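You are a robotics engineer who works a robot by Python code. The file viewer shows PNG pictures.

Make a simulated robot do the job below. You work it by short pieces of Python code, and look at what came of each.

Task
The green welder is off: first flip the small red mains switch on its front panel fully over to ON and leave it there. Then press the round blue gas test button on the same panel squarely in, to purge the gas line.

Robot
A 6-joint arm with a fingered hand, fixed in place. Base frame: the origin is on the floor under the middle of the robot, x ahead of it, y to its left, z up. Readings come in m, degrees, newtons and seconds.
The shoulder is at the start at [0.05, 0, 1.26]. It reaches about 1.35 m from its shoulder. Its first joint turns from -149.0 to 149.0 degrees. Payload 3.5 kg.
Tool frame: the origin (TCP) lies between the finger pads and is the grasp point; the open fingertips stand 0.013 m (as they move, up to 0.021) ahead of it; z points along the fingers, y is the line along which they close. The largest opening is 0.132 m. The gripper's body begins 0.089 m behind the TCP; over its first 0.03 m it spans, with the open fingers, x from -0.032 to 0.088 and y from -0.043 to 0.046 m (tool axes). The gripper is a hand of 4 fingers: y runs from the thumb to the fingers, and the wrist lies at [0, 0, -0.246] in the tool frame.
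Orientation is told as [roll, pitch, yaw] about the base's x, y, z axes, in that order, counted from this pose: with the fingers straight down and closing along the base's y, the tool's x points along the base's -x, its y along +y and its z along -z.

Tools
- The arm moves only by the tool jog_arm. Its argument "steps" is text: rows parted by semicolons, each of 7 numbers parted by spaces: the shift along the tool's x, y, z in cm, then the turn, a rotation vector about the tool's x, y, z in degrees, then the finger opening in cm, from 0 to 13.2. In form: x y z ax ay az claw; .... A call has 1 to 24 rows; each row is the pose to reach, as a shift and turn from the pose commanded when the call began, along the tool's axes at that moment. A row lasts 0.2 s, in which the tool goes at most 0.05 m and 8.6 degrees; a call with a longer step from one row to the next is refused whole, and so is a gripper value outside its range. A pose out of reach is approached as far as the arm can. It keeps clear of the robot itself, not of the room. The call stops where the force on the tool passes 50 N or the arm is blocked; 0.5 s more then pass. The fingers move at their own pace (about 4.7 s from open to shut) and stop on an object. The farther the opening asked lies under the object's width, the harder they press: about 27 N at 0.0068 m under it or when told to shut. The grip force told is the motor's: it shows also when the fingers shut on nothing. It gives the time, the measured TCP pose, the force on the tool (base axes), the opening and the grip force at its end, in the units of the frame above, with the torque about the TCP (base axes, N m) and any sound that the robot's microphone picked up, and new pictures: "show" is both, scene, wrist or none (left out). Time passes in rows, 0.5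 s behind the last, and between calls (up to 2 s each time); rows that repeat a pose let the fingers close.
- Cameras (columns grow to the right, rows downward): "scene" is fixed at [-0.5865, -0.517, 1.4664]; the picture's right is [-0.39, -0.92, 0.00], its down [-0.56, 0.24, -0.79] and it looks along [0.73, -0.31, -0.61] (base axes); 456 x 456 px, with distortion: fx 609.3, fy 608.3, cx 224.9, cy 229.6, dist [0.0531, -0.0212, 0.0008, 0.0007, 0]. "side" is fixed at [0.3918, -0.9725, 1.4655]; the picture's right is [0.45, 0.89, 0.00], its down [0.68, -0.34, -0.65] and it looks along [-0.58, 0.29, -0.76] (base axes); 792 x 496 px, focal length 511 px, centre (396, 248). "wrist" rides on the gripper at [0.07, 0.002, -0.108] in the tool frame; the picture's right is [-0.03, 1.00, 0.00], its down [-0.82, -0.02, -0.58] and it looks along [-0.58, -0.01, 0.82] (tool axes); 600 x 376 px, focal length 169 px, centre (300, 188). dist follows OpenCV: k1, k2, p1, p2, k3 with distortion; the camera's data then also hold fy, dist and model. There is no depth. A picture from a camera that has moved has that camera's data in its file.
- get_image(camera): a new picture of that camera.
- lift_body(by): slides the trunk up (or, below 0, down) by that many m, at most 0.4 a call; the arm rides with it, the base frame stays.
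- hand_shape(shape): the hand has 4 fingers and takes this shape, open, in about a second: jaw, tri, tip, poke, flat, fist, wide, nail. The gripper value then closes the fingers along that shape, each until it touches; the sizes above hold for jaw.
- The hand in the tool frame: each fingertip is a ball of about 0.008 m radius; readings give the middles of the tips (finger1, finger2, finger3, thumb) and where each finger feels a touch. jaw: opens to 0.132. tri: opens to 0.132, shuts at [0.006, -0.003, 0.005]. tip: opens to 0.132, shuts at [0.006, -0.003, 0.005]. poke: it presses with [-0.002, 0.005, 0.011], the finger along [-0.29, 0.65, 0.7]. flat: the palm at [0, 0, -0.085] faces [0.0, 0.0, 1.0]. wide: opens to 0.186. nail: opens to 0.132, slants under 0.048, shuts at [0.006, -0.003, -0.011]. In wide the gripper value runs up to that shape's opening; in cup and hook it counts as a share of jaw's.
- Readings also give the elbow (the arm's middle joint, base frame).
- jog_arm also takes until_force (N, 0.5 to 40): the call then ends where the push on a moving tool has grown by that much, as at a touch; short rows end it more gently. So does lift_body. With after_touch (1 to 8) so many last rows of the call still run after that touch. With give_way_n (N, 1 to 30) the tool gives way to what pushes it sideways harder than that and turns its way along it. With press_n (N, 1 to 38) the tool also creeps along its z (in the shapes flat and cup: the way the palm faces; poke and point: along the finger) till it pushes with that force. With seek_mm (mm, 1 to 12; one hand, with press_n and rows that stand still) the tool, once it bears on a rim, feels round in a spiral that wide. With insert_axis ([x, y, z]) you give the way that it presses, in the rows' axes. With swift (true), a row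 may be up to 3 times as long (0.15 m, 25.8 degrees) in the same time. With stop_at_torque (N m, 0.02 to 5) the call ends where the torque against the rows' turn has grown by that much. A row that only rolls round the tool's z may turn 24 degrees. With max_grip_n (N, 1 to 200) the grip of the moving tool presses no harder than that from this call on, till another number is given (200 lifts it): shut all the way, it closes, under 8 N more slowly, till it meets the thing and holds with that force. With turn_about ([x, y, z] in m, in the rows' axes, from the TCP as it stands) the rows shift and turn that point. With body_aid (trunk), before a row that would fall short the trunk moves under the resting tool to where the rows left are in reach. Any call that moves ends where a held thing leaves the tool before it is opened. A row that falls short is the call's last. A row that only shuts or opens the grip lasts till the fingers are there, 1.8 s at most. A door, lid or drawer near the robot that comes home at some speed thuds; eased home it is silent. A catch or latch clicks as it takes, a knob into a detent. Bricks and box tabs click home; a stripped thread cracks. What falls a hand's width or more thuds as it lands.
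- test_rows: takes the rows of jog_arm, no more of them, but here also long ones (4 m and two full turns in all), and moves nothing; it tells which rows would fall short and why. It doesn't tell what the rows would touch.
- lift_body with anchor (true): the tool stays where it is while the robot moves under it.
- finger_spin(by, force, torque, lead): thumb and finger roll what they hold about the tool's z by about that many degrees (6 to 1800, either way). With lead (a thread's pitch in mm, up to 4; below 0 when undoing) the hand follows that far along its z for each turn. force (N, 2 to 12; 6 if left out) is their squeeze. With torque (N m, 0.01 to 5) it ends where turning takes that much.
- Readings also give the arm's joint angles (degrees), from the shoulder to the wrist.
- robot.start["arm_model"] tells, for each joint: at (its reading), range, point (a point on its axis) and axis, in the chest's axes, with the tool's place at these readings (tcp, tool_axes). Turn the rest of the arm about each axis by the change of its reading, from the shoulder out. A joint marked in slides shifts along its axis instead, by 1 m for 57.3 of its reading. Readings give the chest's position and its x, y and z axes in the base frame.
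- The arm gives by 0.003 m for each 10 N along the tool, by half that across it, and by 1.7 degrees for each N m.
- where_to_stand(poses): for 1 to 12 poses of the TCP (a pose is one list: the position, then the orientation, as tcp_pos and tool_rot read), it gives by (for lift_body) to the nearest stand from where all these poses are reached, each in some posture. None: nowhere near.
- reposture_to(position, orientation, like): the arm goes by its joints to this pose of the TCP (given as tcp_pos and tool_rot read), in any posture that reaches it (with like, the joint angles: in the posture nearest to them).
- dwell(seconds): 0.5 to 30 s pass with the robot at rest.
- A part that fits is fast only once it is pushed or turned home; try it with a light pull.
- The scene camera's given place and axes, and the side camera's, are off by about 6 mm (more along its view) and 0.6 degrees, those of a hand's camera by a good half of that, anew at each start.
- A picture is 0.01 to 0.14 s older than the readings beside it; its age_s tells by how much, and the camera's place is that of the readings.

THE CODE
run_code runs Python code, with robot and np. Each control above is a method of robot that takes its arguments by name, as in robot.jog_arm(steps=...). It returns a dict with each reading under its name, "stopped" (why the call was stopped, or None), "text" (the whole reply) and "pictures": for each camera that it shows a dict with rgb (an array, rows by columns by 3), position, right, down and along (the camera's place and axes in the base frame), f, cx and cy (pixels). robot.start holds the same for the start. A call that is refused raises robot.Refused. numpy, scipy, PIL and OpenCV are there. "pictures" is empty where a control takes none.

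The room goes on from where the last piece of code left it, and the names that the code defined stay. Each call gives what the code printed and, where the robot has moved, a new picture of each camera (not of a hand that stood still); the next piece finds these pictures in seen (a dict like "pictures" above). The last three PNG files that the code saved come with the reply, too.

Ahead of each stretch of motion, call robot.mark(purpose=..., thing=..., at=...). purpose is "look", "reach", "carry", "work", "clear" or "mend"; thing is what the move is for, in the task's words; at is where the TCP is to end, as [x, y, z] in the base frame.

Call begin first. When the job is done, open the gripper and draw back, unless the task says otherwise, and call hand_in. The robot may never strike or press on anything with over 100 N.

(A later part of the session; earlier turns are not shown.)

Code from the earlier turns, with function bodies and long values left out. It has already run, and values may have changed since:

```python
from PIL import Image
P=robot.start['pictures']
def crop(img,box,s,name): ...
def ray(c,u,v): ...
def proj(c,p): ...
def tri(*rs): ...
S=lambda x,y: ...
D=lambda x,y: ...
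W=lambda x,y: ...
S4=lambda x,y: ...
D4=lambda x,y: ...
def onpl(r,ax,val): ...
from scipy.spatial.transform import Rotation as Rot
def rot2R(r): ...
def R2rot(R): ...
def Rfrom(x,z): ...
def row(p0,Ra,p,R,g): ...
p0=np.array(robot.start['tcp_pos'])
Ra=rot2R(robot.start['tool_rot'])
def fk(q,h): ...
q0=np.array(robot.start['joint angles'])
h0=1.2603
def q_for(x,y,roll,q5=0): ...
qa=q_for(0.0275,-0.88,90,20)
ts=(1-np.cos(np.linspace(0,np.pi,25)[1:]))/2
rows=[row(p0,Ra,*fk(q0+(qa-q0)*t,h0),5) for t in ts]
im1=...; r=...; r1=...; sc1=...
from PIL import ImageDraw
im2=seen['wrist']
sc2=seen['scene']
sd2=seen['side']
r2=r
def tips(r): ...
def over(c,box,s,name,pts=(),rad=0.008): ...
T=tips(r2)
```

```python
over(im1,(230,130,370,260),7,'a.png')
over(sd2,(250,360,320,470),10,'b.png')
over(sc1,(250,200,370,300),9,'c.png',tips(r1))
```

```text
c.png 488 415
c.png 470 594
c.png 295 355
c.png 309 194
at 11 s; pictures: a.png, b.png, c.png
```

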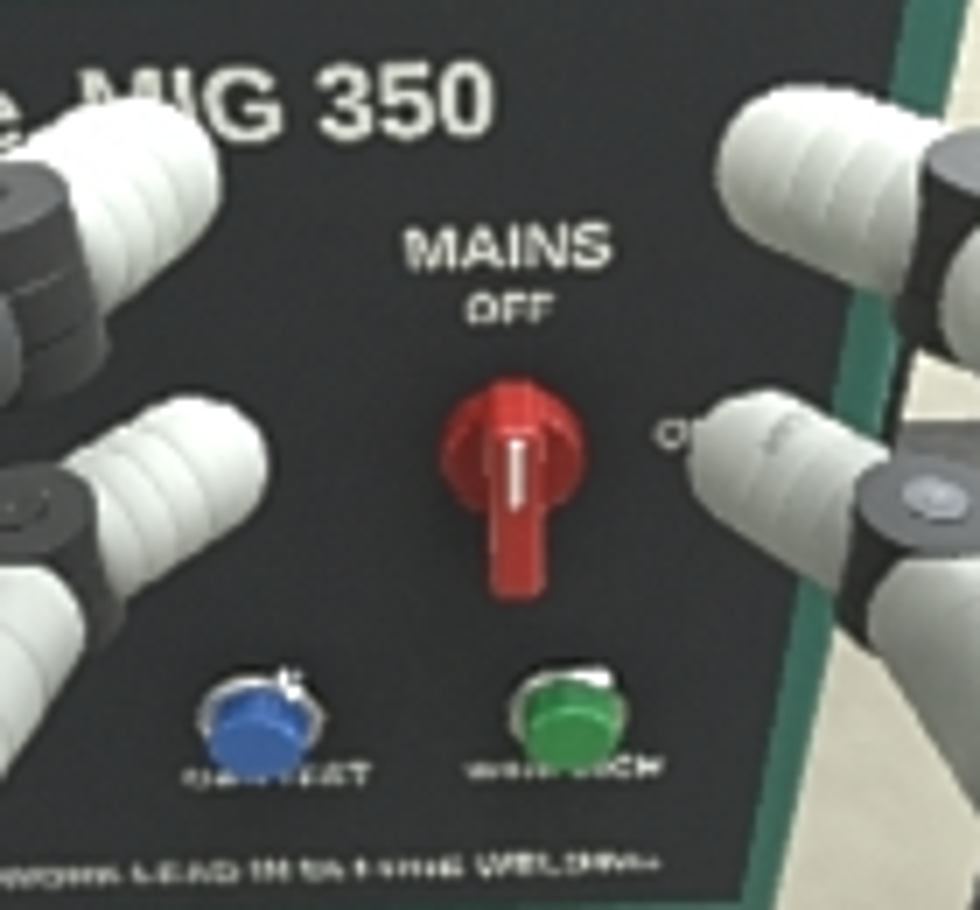

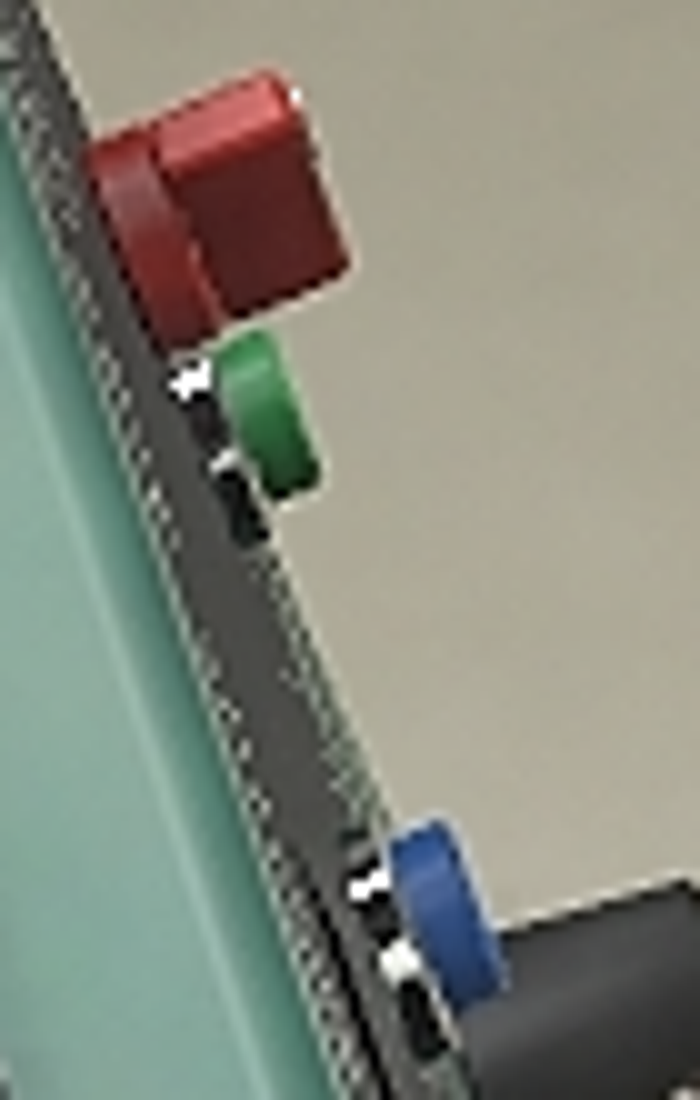

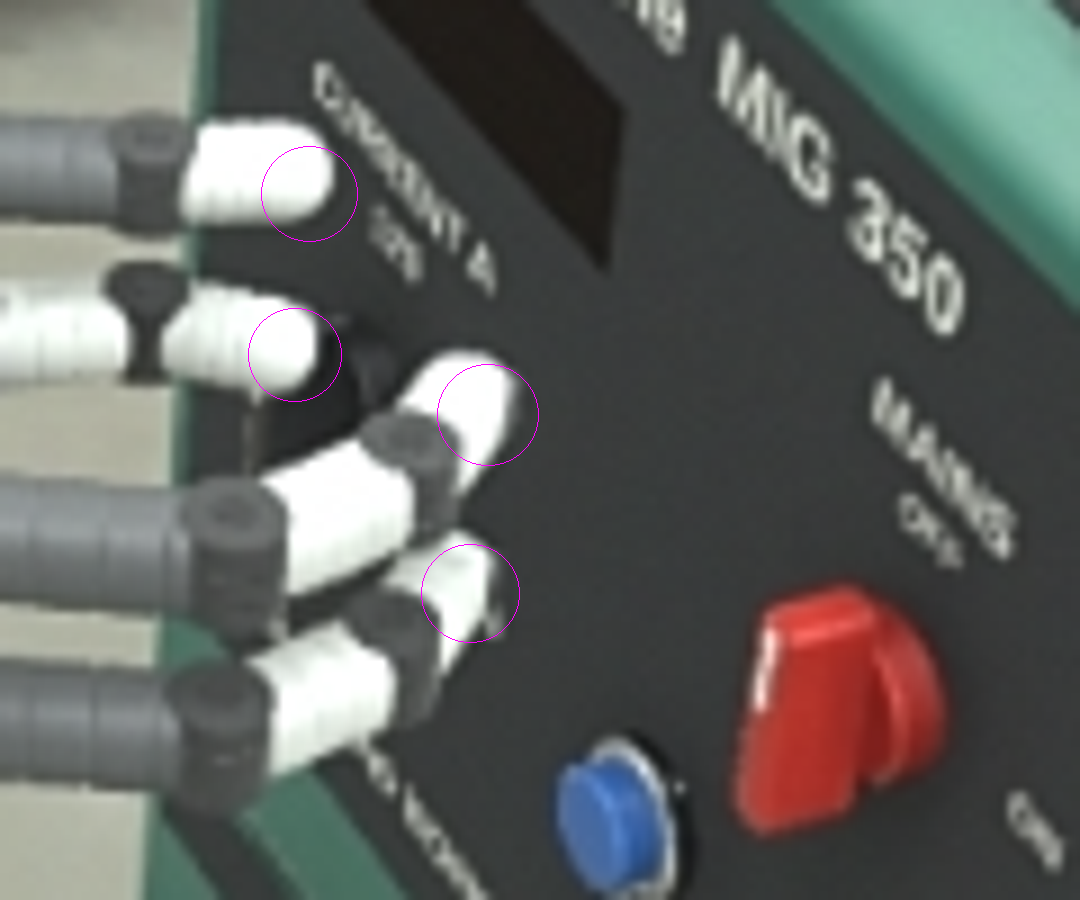

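```python
from scipy.optimize import least_squares
def px(box,s,x,y): return np.array([box[0]+x/s-.5,box[1]+y/s-.5])
obs=[] # cam group, cam, point(name or xyz), pixel, sigma
def add(g,c,box,s,d,sig=0.6):
    for k,v in d: obs.append((g,c,k,px(box,s,*v),sig))
T1=tips(r1)
add(0,sc2,(250,250),9,[(T[0],(418,402)),(T[1],(402,560)),(T[2],(238,314)),(T[3],(250,163))],0.8)
add(0,sc1,(250,200),9,[(T1[0],(467,401)),(T1[1],(448,580)),(T1[2],(272,343)),(T1[3],(286,171))],0.8)
add(1,sd2,(250,300),8,[(T[0],(640,250)),(T[1],(660,355)),(T[2],(783,650)),(T[3],(772,553))],0.8)
add(2,im2,(230,90),7,[(T[0],(795,443)),(T[1],(757,737)),(T[2],(203,742)),(T[3],(143,455))],1.5)
add(0,sc2,(250,250),9,[('m0',(771,178)),('m1',(760,260)),('green',(813,668)),('blue',(590,377)),('off',(928,80)),('on',(1035,380)),('bb',(750,370))])
add(1,sd2,(250,360),10,[('m0',(295,93)),('green',(293,405)),('blue',(480,905)),('bb',(342,245))],0.8)
add(2,im2,(230,90),7,[('m0',(512,222)),('m1',(513,336)),('green',(585,735)),('off',(504,96)),('on',(730,296)),('bb',(513,486))])
add(2,im1,(230,130),7,[('m0',(516,438)),('m1',(517,510)),('green',(572,738)),('blue',(256,747)),('off',(510,308)),('bb',(517,600))])
add(2,P['wrist'],(60,180),7,[('on',(398,293)),('off',(388,438)),('tr',(22,473))],0.8)
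add(0,P['scene'],(240,90),4,[('tr',(594,655)),('mat',(667,588)),('tl',(154,212)),('pad',(704,287))])
add(1,P['side'],(80,270),4,[('mat',(489,151)),('pad',(93,783))])
add(2,im1,(0,0),1,[('tr',(360.5,126.5)),('tl',(90.5,132.5))],1.2)
names=sorted({o[2] for o in obs if isinstance(o[2],str)})
def corr(c,e):
    A=np.c_[c['right'],c['down'],c['along']]; B=A@Rot.from_rotvec(e[3:]).as_matrix()
    return {**c,'position':c['position']+A@e[:3],'right':B[:,0],'down':B[:,1],'along':B[:,2]}
def solve():
    global names
    names=sorted({o[2] for o in obs if isinstance(o[2],str)})
    x0=np.r_[np.zeros(18),np.concatenate([tri(*[ray(o[1],*o[3]) for o in obs if isinstance(o[2],str) and o[2]==n])[0] for n in names])]
    pr=np.r_[[.004,.004,.008,.007,.007,.007]*2,[.0025,.0025,.004,.005,.005,.005]]
    def f(x):
        R=[x[:18]/pr]
        for g,c,k,uv,s in obs:
            p=x[18+3*names.index(k):21+3*names.index(k)] if isinstance(k,str) else k
            R.append((proj(corr(c,x[6*g:6*g+6]),p)-uv)/s)
        return np.concatenate(R)
    s=least_squares(f,x0,x_scale=0.01,loss='soft_l1',f_scale=2); sd=np.sqrt(np.diag(np.linalg.inv(s.jac.T@s.jac)))
    print(s.x[:18].reshape(3,6),'rms',np.sqrt(np.mean(s.fun**2)))
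    pts={n:s.x[18+3*i:21+3*i] for i,n in enumerate(names)}
    for i,n in enumerate(names): print(n,pts[n],sd[18+3*i:21+3*i])
    return s.x[:18].reshape(3,6),pts
E,pts=solve()
w2=corr(im2,E[2]);w1=corr(im1,E[2]);sdc=corr(sd2,E[1])
xs=pts['m0'][0]
print('blade root',onpl(ray(sdc,*px((250,360),10,160,150)),0,xs),'front',onpl(ray(sdc,*px((250,360),10,288,95)),0,xs))
for y in (-0.988,-0.992):
  print('disc',onpl(ray(w2,*px((230,90),7,510,320)),1,y),onpl(ray(w2,*px((230,90),7,420,320)),1,y),onpl(ray(w2,*px((230,90),7,600,316)),1,y))
print('blade w',onpl(ray(w2,*px((230,90),7,477,300)),1,pts['m0'][1]),onpl(ray(w2,*px((230,90),7,548,300)),1,pts['m0'][1]))
```

```text
[[ 0.0004  0.0019  0.0029 -0.0006  0.0038 -0.0026]
 [-0.0012 -0.0006  0.0011  0.0038 -0.0028 -0.0031]
 [ 0.0015 -0.0016  0.0021 -0.0101  0.0014 -0.0084]] rms 0.42413090122964925
bb [ 0.0208 -0.9706  0.7757] [0.0006 0.001  0.001 ]
blue [ 0.0915 -0.9853  0.7076] [0.0009 0.0011 0.0015]
green [ 0.0055 -0.985   0.7072] [0.0007 0.0011 0.0013]
m0 [ 0.0208 -0.9695  0.8222] [0.0006 0.0009 0.0008]
m1 [ 0.0207 -0.9694  0.8036] [0.0007 0.0013 0.001 ]
mat [-0.0494 -1.0315  0.9209] [0.0012 0.0012 0.0012]
off [ 0.021  -1.0001  0.8352] [0.0007 0.0013 0.0009]
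on [-0.0217 -1.0001  0.7997] [0.0008 0.0014 0.0011]
pad [ 0.1062 -1.1626  0.9302] [0.0014 0.0018 0.0017]
tl [ 0.2941 -1.001   0.9044] [0.005  0.0034 0.0023]
tr [-0.0548 -1.0003  0.9037] [0.0011 0.0015 0.0013]
blade root [ 0.0208 -0.9885  0.8223] front [ 0.0208 -0.9703  0.8225]
disc [ 0.0207 -0.988   0.8003] [ 0.037  -0.988   0.8007] [ 0.0043 -0.988   0.8006]
disc [ 0.0206 -0.992   0.7989] [ 0.0372 -0.992   0.7994] [ 0.0039 -0.992   0.7992]
blade w [ 0.0266 -0.9695  0.8099] [ 0.015  -0.9695  0.8096]
at 11 s; pictures: none, as the robot has not moved
```

```python
robot.mark(purpose='reach',thing='red mains switch',at=[0.0209,-0.975,0.7997])
r=robot.lift_body(by=-0.0033); print(r['tcp_pos'],r['chest position'])
h=0.7997
pa,Rc=fk(qa,h); qb=q_for(0.0209,-0.9748,90,20)
ts=(1-np.cos(np.linspace(0,np.pi,9)[1:]))/2
r=robot.jog_arm(steps=';'.join(row(pa,Rc,*fk(qa+(qb-qa)*t,h),2.6) for t in ts),show='both'); print(r['text'])
over(corr(r['pictures']['wrist'],E[2]),(220,110,380,260),6,'a.png')
over(robot.get_image(camera='side')['pictures']['side'],(230,330,340,430),8,'b.png')
over(r['pictures']['scene'],(290,230,390,340),8,'c.png')
```

```text
[0.0269, -0.8807, 0.7992] [-0.0002, -0.0007, 0.8001]
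time_s: 13.7
tcp_pos: [0.0214, -0.9756, 0.7999]
tool_rot: [151.8, 89.9, -119.8]
contact_force: [0.1, 0.8, -0.1]
torque: [-0.02, 0.0, 0.01]
finger_gap: 0.0264
gripper_force: 0.0
shape: jaw
fingertips: [[0.0181, 0.0198, 0.005], [-0.0167, 0.0195, 0.0055], [-0.018, -0.021, 0.0045], [0.0181, -0.0208, 0.0046]]
joint angles: [91.7, 0.0, 7.1, 7.1, 3.1, 0.1, 86.8]
elbow: [0.0284, -0.6292, 0.795]
joints allow a turn about the tool's z of: [240.0, -360.0]
trunk travel left (down, up): [-0.464, 0.506]
chest position: [-0.0002, 0.0003, 0.7989]
chest axes: [[1.0, 0.0, 0.0], [0.0, 1.0, 0.0], [0.0, 0.0, 1.0]]
at 14 s; pictures: scene, wrist, side, a.png, b.png, c.png
```

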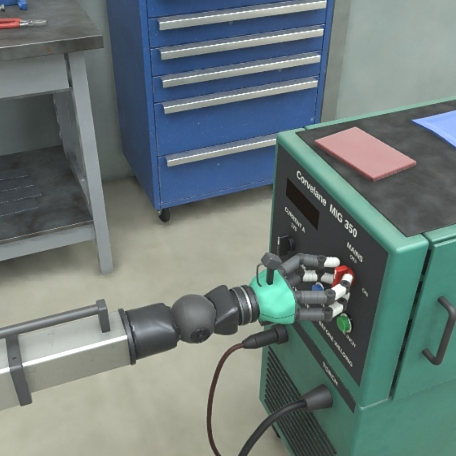

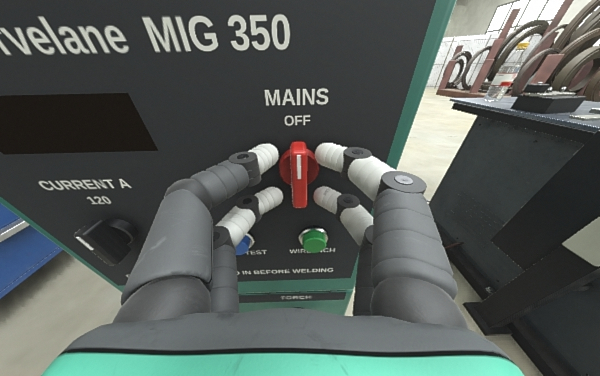

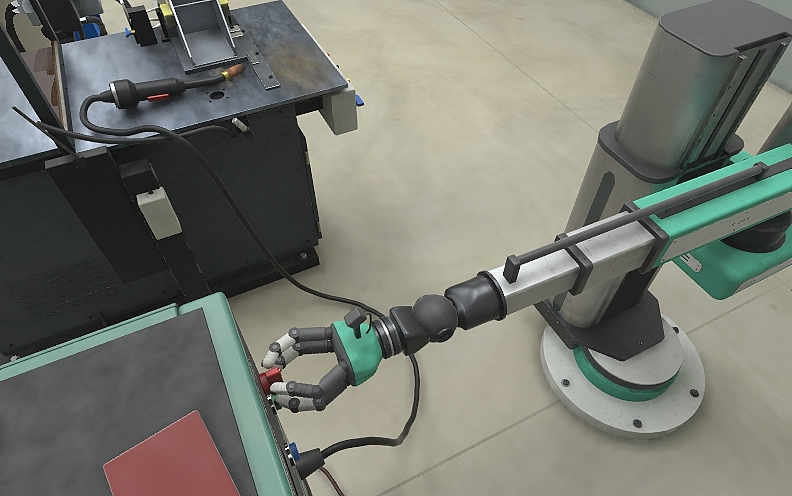

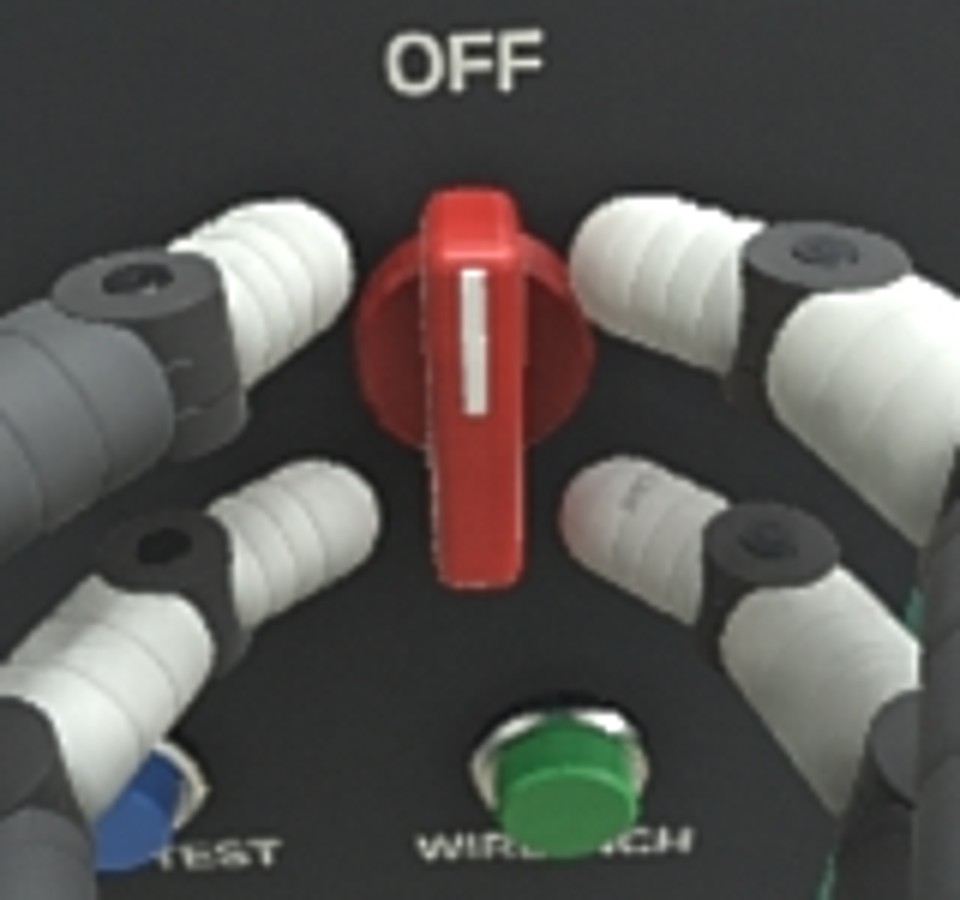

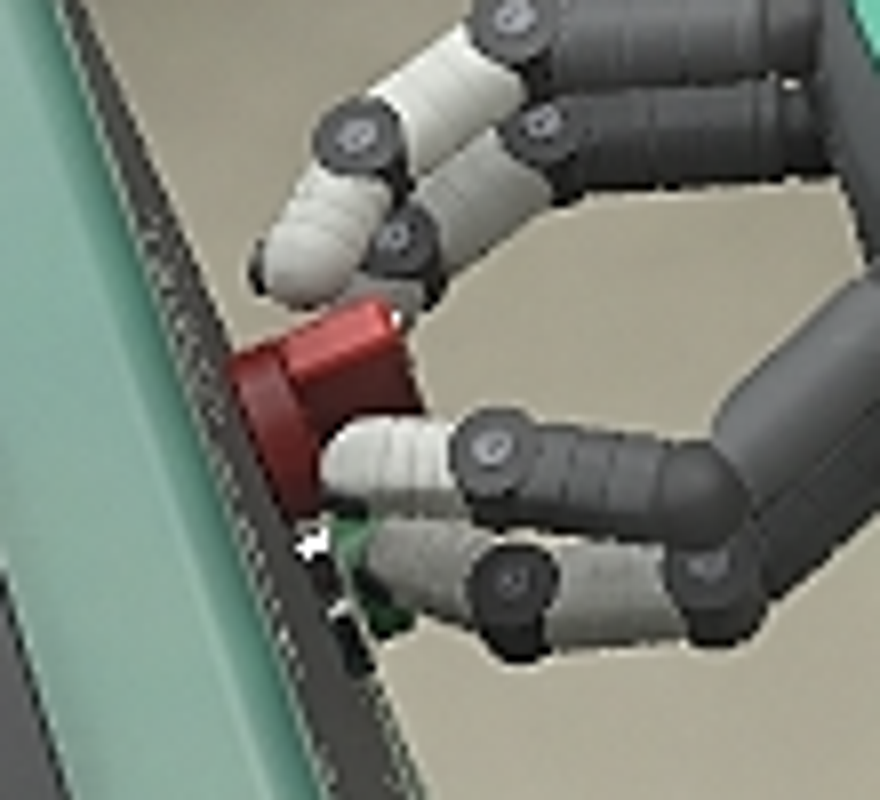

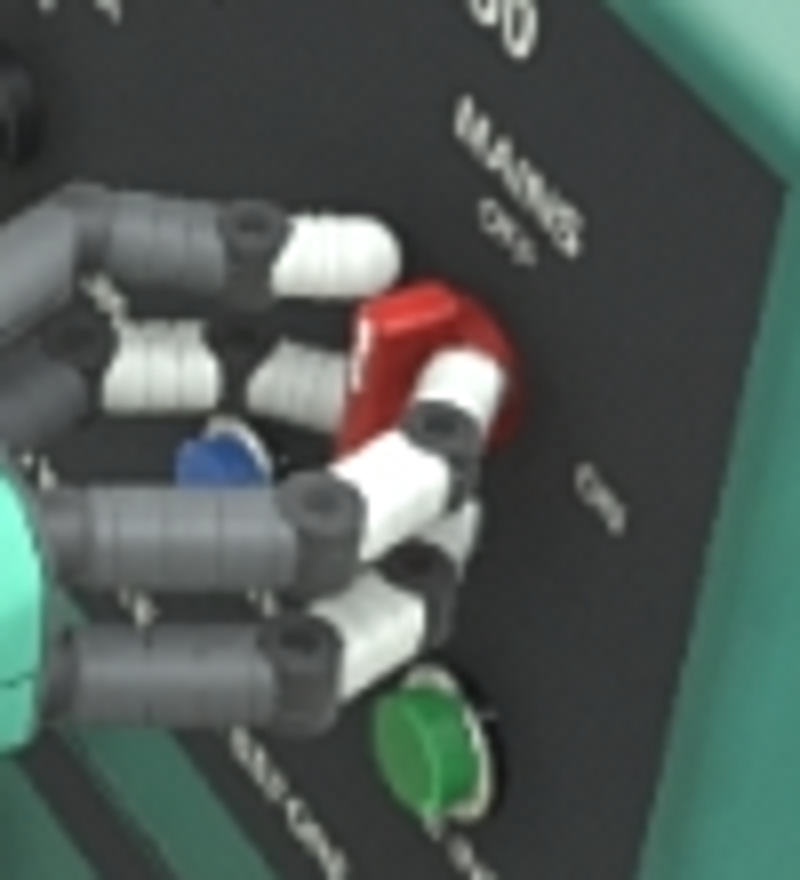

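```python
pb,Rb=fk(qb,h); qb2=q_for(0.0202,-0.9746,90,20)
rw=row(pb,Rb,*fk(qb2,h),0)
r=robot.jog_arm(steps=';'.join([rw]*4),max_grip_n=22,show='wrist'); print(r['text'])
over(r['pictures']['wrist'],(220,110,380,260),6,'a.png')
print(robot.test_rows(steps=';'.join(f'0 0 0 0 0 {a} 0' for a in range(5,100,5)))['text'])
```

```text
time_s: 15.0
tcp_pos: [0.0208, -0.9752, 0.7989]
tool_rot: [147.6, 89.9, -124.1]
contact_force: [0.9, 0.4, -0.3]
mean force: [0.26, 0.2, -0.2]
torque: [-0.03, -0.01, 0.01]
finger_gap: 0.007
gripper_force: 21.8
shape: jaw
fingertips: [[0.0183, 0.0122, 0.0049], [-0.0182, 0.0112, 0.0045], [-0.0188, -0.011, 0.005], [0.018, -0.0106, 0.0057]]
touch: [[0.0181, 0.0059, 0.0058], [-0.0176, 0.0049, 0.0044], [-0.0173, -0.0055, 0.0047], [0.0178, -0.0056, 0.0052]]
joint angles: [91.7, 0.0, 7.1, 7.1, 3.1, 0.1, 86.9]
elbow: [0.0325, -0.6273, 0.7993]
joints allow a turn about the tool's z of: [240.0, -360.0]
trunk travel left (down, up): [-0.464, 0.506]
chest position: [-0.0001, 0.0003, 0.7989]
chest axes: [[1.0, 0.0, -0.0001], [0.0, 1.0, 0.0], [0.0001, 0.0, 1.0]]
every row is in reach
fingertips at the last pose, as now bent (base frame): [[0.003, -0.979, 0.785], [0.039, -0.979, 0.789], [0.037, -0.979, 0.81], [0.001, -0.979, 0.806]]
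at 15 s; pictures: scene, wrist, side, a.png
```

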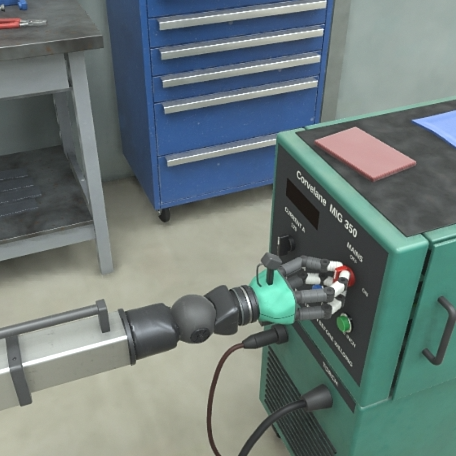

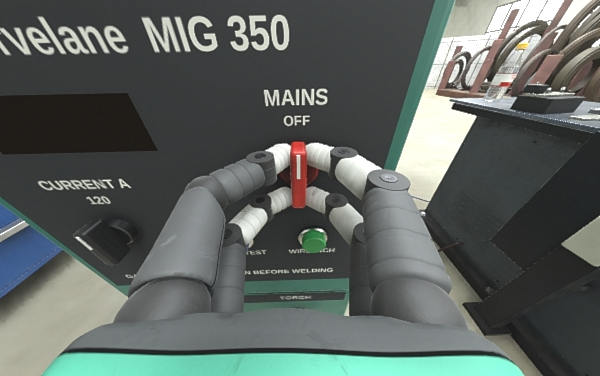

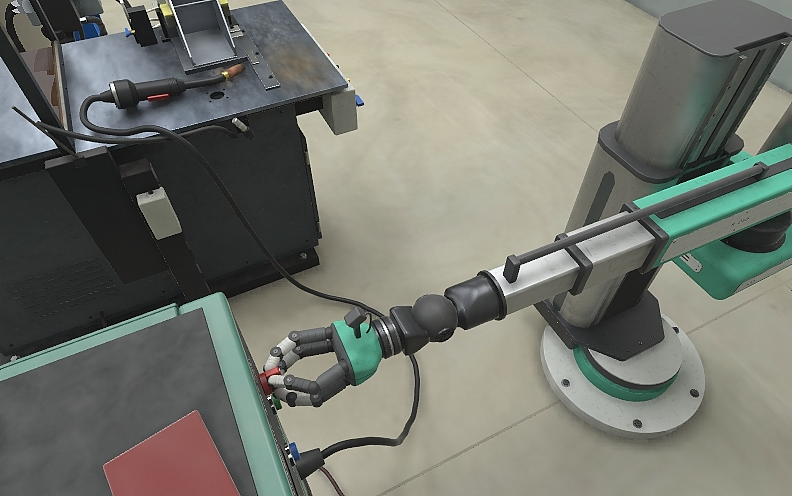

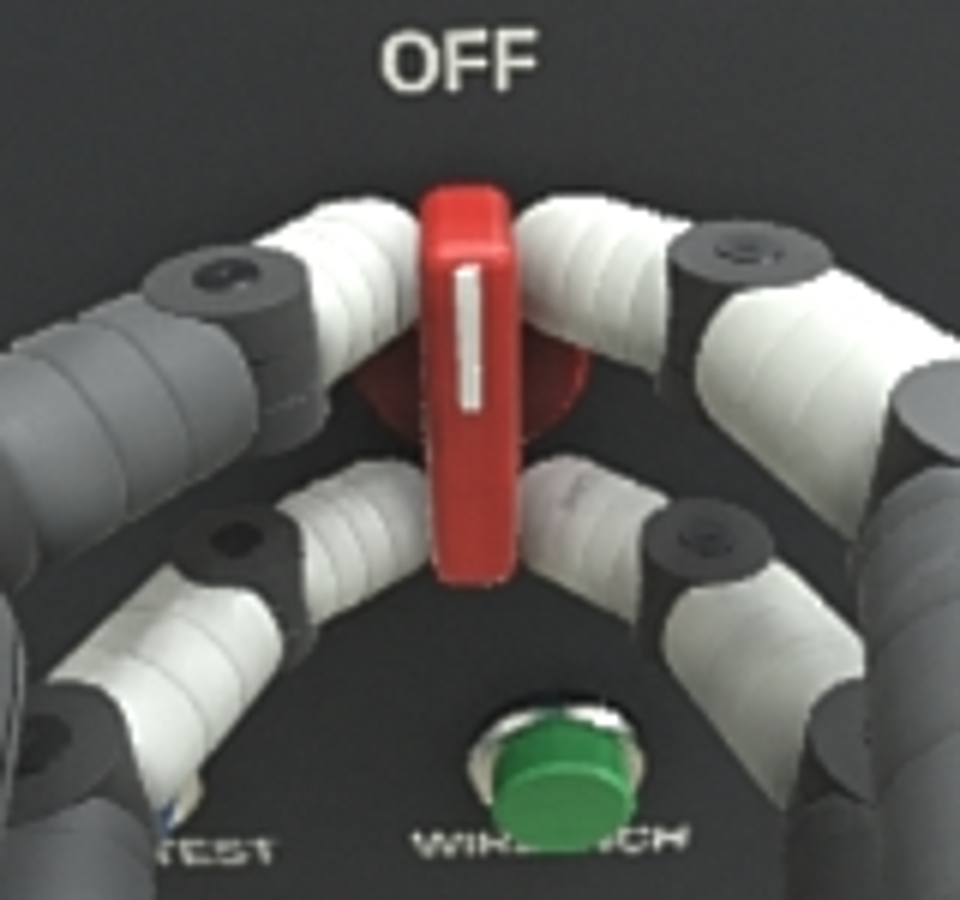

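```python
robot.mark(purpose='work',thing='red mains switch',at=[0.0202,-0.9746,0.7997])
angs=[2,6,12,19,26,33,40,47,54,61,68,74,79,83,86,88,90,91]
r=robot.jog_arm(steps=';'.join(f'0 0 0 0 0 {a} 0' for a in angs),stop_at_torque=0.8,show='both'); print(r['text'])
print(rot2R(r['tool_rot']))
over(r['pictures']['wrist'],(220,110,380,260),6,'a.png')
over(r['pictures']['scene'],(270,160,390,340),5,'c.png')
```

```text
time_s: 19.1
tcp_pos: [0.0202, -0.9738, 0.7989]
tool_rot: [-90.2, -0.4, -1.8]
contact_force: [1.5, -2.0, 7.2]
torque: [-0.02, 0.34, 0.08]
finger_gap: 0.0062
gripper_force: 22.1
shape: jaw
fingertips: [[0.0171, 0.0102, 0.0033], [-0.0184, 0.0103, 0.0038], [-0.0179, -0.0102, 0.0047], [0.018, -0.0106, 0.0057]]
touch: [[0.0175, 0.0057, 0.0075], [-0.018, 0.0051, 0.0039], [-0.0187, -0.006, 0.0037], [0.0179, -0.0054, 0.0055]]
joint angles: [91.6, 0.0, 7.1, 7.1, 51.4, 0.2, 129.0]
elbow: [0.0295, -0.6272, 0.8009]
joints allow a turn about the tool's z of: [150.0, -360.0]
trunk travel left (down, up): [-0.464, 0.506]
chest position: [-0.0002, 0.0007, 0.7993]
chest axes: [[1.0, 0.0, -0.0001], [0.0, 1.0, -0.0005], [0.0001, 0.0005, 1.0]]
heard: click
[[-0.9995  0.0069 -0.0314]
 [ 0.0314 -0.0037 -0.9995]
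 [-0.007  -1.      0.0035]]
at 19 s; pictures: scene, wrist, side, a.png, c.png
```

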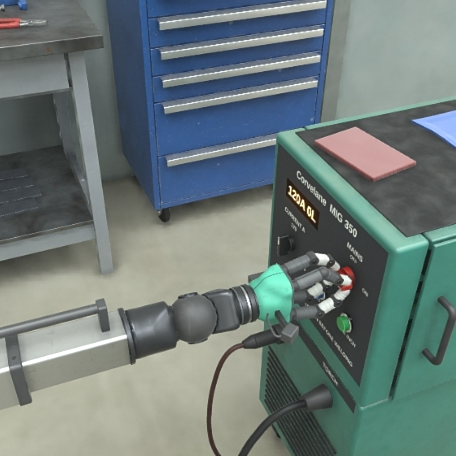

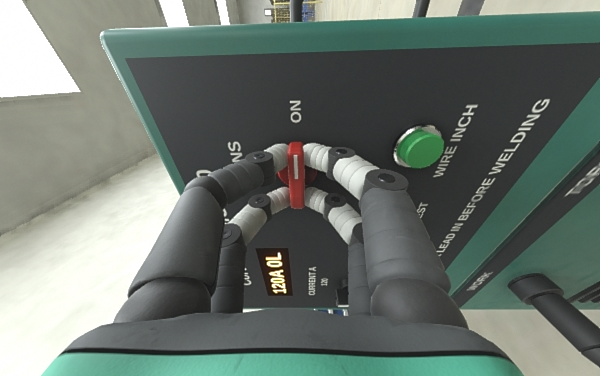

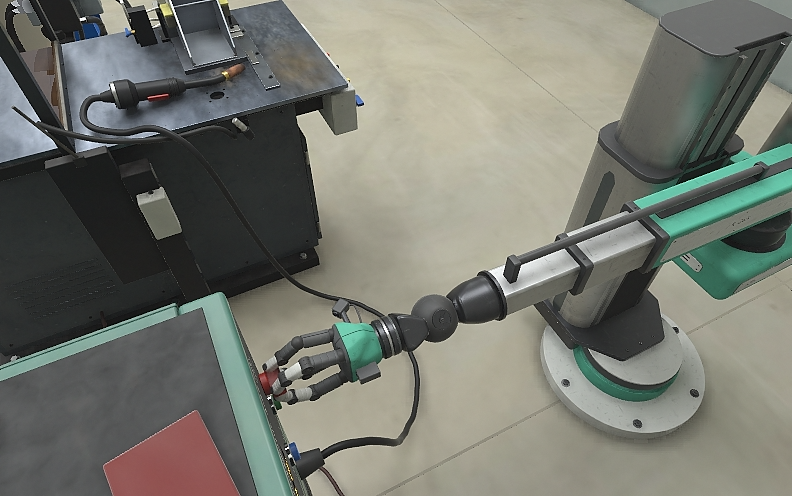

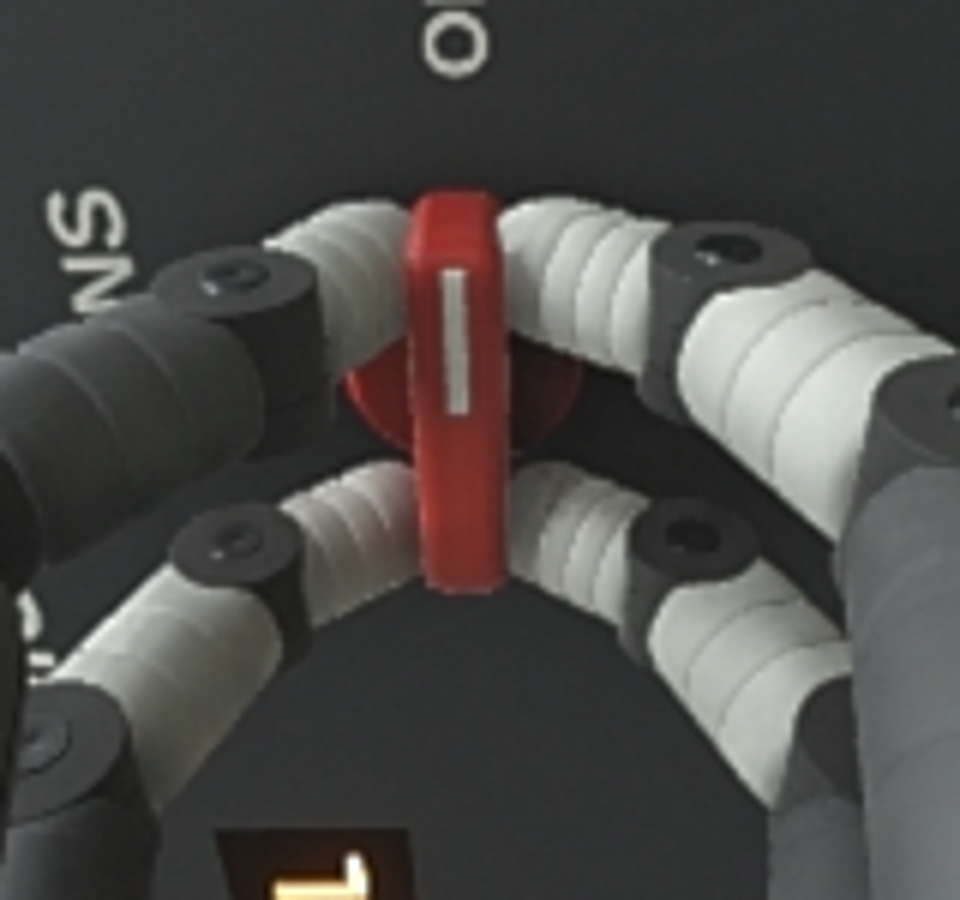

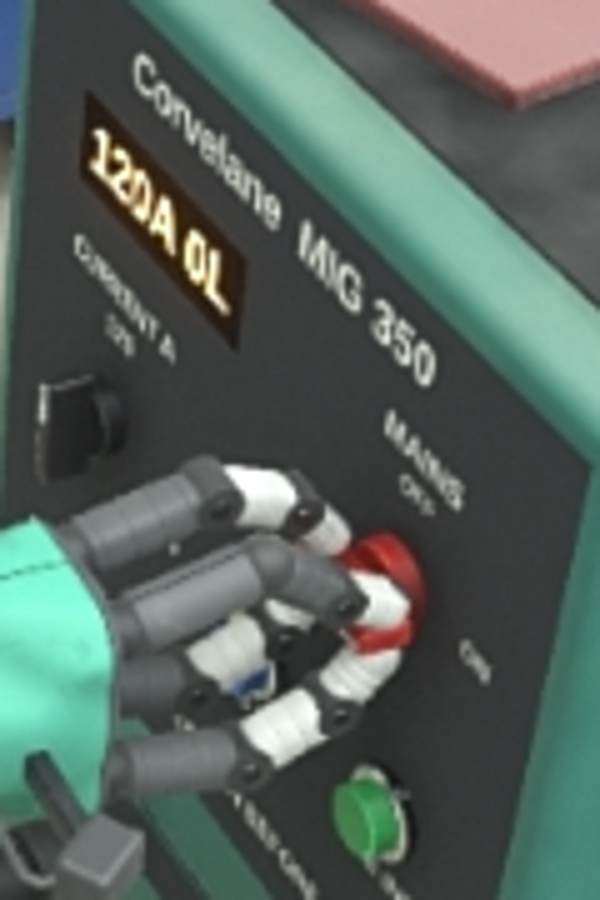

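```python
robot.mark(purpose='clear',thing='red mains switch',at=[0.088,-0.93,0.7997])
qc=q_for(0.0202,-0.9746,181,51); pc,Rc=fk(qc,h)
way=[(0.0202,-0.9746),(0.0204,-0.968),(0.0207,-0.958),(0.0215,-0.947),(0.027,-0.938),(0.040,-0.933),(0.057,-0.931),(0.073,-0.930),(0.084,-0.930),(0.0875,-0.930)]
rows=['0 0 0 0 0 0 2.6']+[row(pc,Rc,*fk(q_for(x,y,181,51),h),2.6) for x,y in way[1:]]
print(robot.test_rows(steps=';'.join(rows))['text'])
r=robot.jog_arm(steps=';'.join(rows),show='wrist'); print(r['text']); im3=r['pictures']['wrist']; r3=r
if r['stopped'] is None:
    robot.mark(purpose='reach',thing='blue gas test button',at=[0.0875,-0.93,0.711])
    r=robot.hand_shape(shape='poke'); print(r['text'])
Image.fromarray(im3['rgb']).save('a.png')
```

```text
every row is in reach
fingertips at the last pose, as now bent (base frame): [[0.07, -0.935, 0.789], [0.106, -0.933, 0.789], [0.105, -0.933, 0.81], [0.07, -0.936, 0.81]]
time_s: 23.1
tcp_pos: [0.0874, -0.9297, 0.7981]
tool_rot: [-90.1, -1.1, 2.2]
contact_force: [0.9, -0.4, 0.2]
torque: [0.0, 0.05, 0.02]
finger_gap: 0.026
gripper_force: 0.0
shape: jaw
fingertips: [[0.0178, 0.0209, 0.0044], [-0.0183, 0.02, 0.0041], [-0.0183, -0.0217, 0.0051], [0.0183, -0.0206, 0.0054]]
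joint angles: [87.7, 0.0, 5.9, 5.9, 53.2, 0.1, 127.9]
elbow: [0.0753, -0.5851, 0.7994]
joints allow a turn about the tool's z of: [150.0, -360.0]
trunk travel left (down, up): [-0.463, 0.507]
chest position: [-0.0002, 0.0003, 0.7992]
chest axes: [[1.0, 0.0, 0.0], [0.0, 1.0, 0.0], [0.0, 0.0, 1.0]]
time_s: 24.7
tcp_pos: [0.0873, -0.9296, 0.7981]
tool_rot: [-90.0, -1.1, 2.2]
contact_force: [-0.3, 0.3, 0.2]
torque: [-0.01, 0.01, 0.01]
finger_gap: 0.0
gripper_force: 0.0
shape: poke
fingertips: [[0.0182, 0.0126, -0.0293], [-0.0178, 0.0089, -0.0295], [-0.0183, -0.0107, -0.0321], [0.0012, -0.0009, 0.004]]
joint angles: [87.7, 0.0, 5.9, 5.8, 53.1, 0.1, 127.9]
elbow: [0.0743, -0.5818, 0.7956]
trunk travel left (down, up): [-0.463, 0.507]
chest position: [-0.0002, 0.0003, 0.7992]
chest axes: [[1.0, 0.0, 0.0], [0.0, 1.0, 0.0], [0.0, 0.0, 1.0]]
at 25 s; pictures: scene, wrist, side, a.png
```

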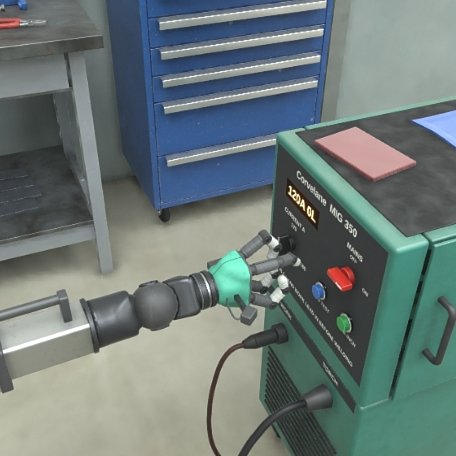

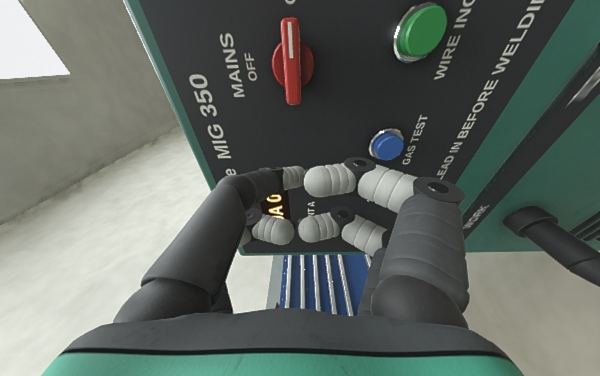

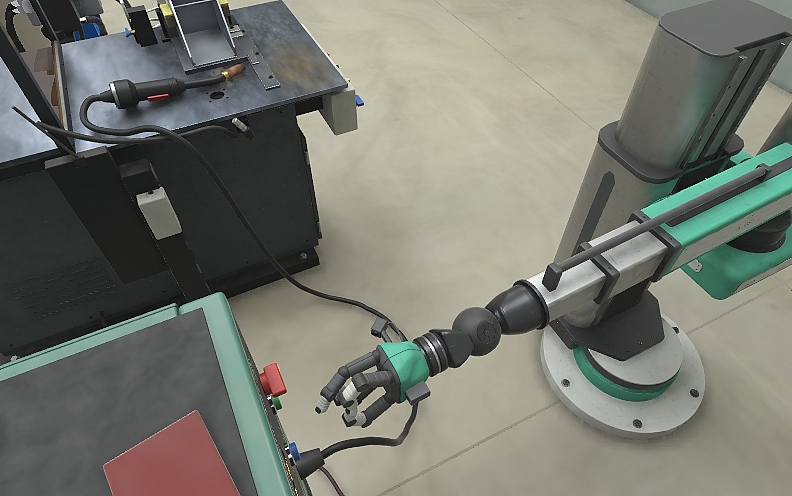

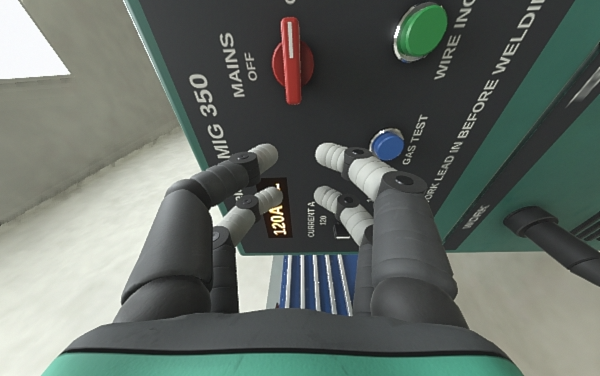

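```python
w3=corr(seen['wrist'],E[2])
over(w3,(340,0,470,180),6,'a.png',[pts['blue'],pts['green']],0.012)
a=seen['wrist']['rgb']
over(w3,(360,115,420,175),14,'b.png',[pts['blue']+0.0125*np.array([np.cos(t),0,np.sin(t)]) for t in np.linspace(0,6.28,12,endpoint=False)]+[pts['blue']],0.0003)
```

```text
a.png 290 906
a.png 506 216
b.png 349 659
b.png 270 641
b.png 223 588
b.png 220 510
b.png 265 427
b.png 349 362
b.png 448 336
b.png 533 356
b.png 578 417
b.png 573 498
b.png 522 578
b.png 441 636
b.png 396 504
at 25 s; pictures: a.png, b.png
```

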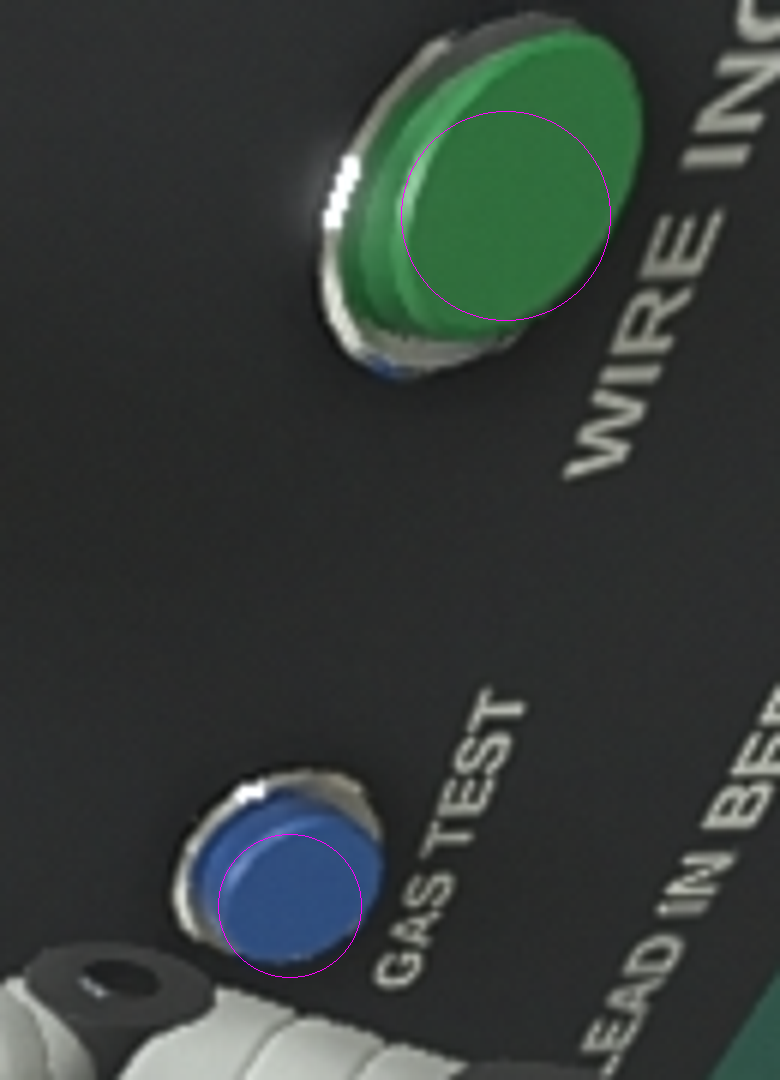

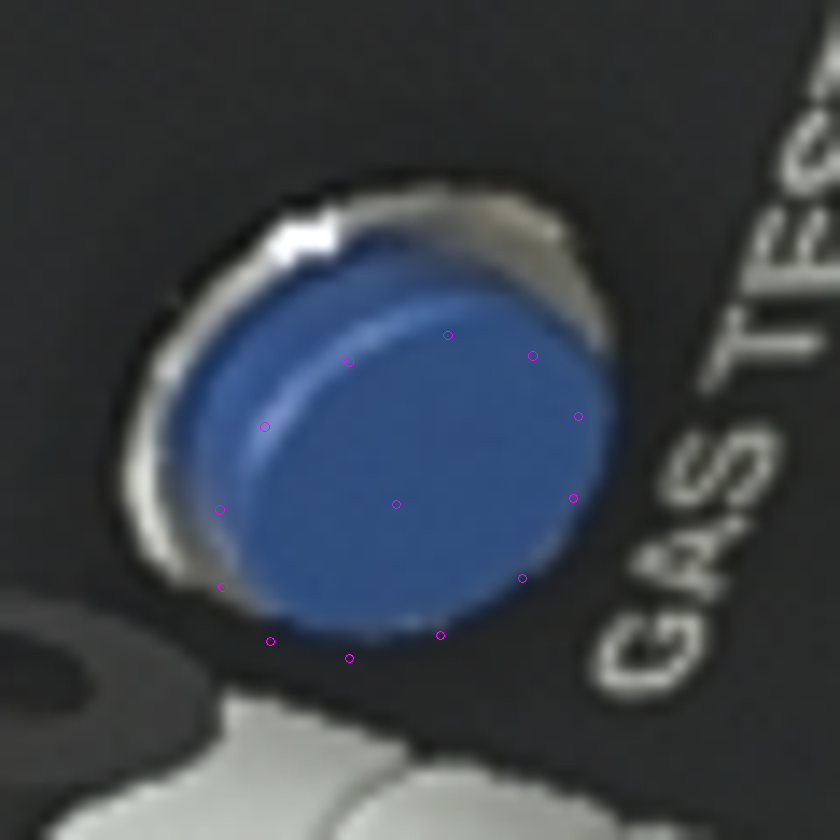

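```python
im4=seen['wrist']
add(2,im4,(360,115),14,[('blue',(420,472))])
add(2,im4,(340,0),6,[('green',(517,195))],1.0)
over(w3,(230,0,330,120),8,'a.png',[np.array([0.0208-0.0225,-0.9695,0.7997]),np.array([0.0208-0.0039,-0.9695,0.7997]),pts['off']],0.001)
E,pts=solve()
print(onpl(ray(corr(im4,E[2]),*px((360,115),14,420,472)),1,-0.985), im4['position'])
```

```text
a.png 466 201
a.png 484 506
a.png 162 560
[[-0.0006  0.0006  0.0032 -0.002   0.0052 -0.    ]
 [-0.0012 -0.0006  0.0011  0.0037 -0.0027 -0.0023]
 [ 0.0017 -0.0015  0.0032 -0.0119  0.0014 -0.006 ]] rms 0.4652491635099416
bb [ 0.0206 -0.9707  0.7751] [0.0006 0.001  0.0009]
blue [ 0.0907 -0.9857  0.7064] [0.0007 0.0011 0.001 ]
green [ 0.0051 -0.985   0.7065] [0.0006 0.0011 0.001 ]
m0 [ 0.0206 -0.9695  0.8215] [0.0006 0.0009 0.0007]
m1 [ 0.0205 -0.9695  0.8028] [0.0007 0.0013 0.0009]
mat [-0.0498 -1.0315  0.9204] [0.0011 0.0011 0.0012]
off [ 0.0207 -1.0003  0.8343] [0.0007 0.0013 0.0007]
on [-0.0218 -1.0001  0.7988] [0.0008 0.0013 0.0009]
pad [ 0.1055 -1.1631  0.9293] [0.0014 0.0017 0.0016]
tl [ 0.2932 -1.0015  0.904 ] [0.0049 0.0034 0.0023]
tr [-0.0548 -1.0005  0.9027] [0.0011 0.0015 0.0011]
[ 0.0898 -0.985   0.7068] [ 0.0133 -0.8253  0.7939]
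at 25 s; pictures: a.png
```

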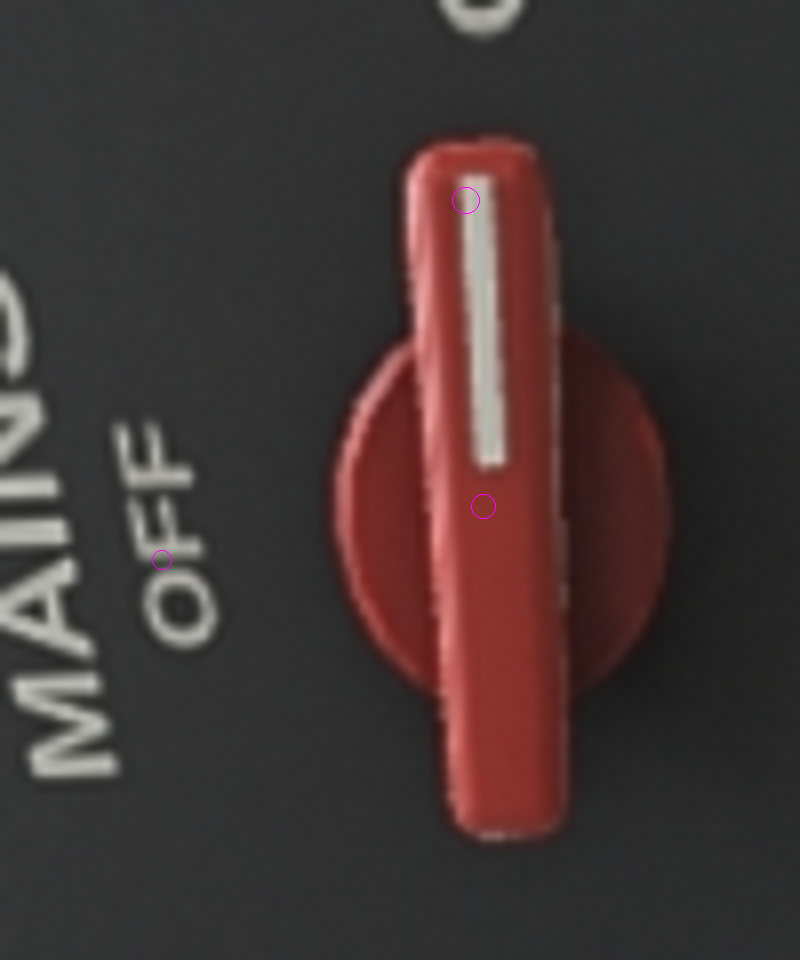

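```python
robot.mark(purpose='reach',thing='blue gas test button',at=[0.0902,-0.964,0.7064])
r=robot.lift_body(by=-0.0926); print(r['tcp_pos'],r['chest position'],r['fingertips'])
h=0.7064
qd=q_for(0.0875,-0.93,181,51); pd,Rd=fk(qd,h); qe=q_for(0.0902,-0.964,181,51)
if abs(r['tcp_pos'][2]-h)<0.003:
    ts=(1-np.cos(np.linspace(0,np.pi,6)[1:]))/2
    r=robot.jog_arm(steps=';'.join(row(pd,Rd,*fk(qd+(qe-qd)*t,h),13.2) for t in ts),show='both'); print(r['text'])
    over(r['pictures']['wrist'],(220,110,380,260),6,'a.png')
    over(robot.get_image(camera='side')['pictures']['side'],(260,390,370,490),8,'b.png')
    over(r['pictures']['scene'],(270,240,370,340),8,'c.png')
```

```text
[0.088, -0.9301, 0.7054] [0.0009, -0.0001, 0.7048] [[0.0176, 0.0118, -0.0333], [-0.0183, 0.011, -0.0324], [-0.0181, -0.0116, -0.0335], [0.0002, 0.0001, 0.0048]]
time_s: 27.5
tcp_pos: [0.089, -0.9632, 0.7053]
tool_rot: [-90.2, -1.1, 2.3]
contact_force: [-0.5, 0.2, 0.0]
torque: [0.0, -0.04, -0.04]
finger_gap: 0.0
gripper_force: 0.1
shape: poke
fingertips: [[0.0176, 0.0118, -0.0333], [-0.0183, 0.011, -0.0324], [-0.0181, -0.0116, -0.0335], [0.0002, 0.0001, 0.0048]]
joint angles: [87.6, 0.0, 6.8, 6.8, 38.5, 0.2, 142.6]
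elbow: [0.0747, -0.6202, 0.7038]
joints allow a turn about the tool's z of: [150.0, -360.0]
trunk travel left (down, up): [-0.37, 0.6]
chest position: [0.0009, -0.0001, 0.7048]
chest axes: [[1.0, 0.0, 0.0], [0.0, 1.0, 0.0], [0.0, 0.0, 1.0]]
at 28 s; pictures: scene, wrist, side, a.png, b.png, c.png
```

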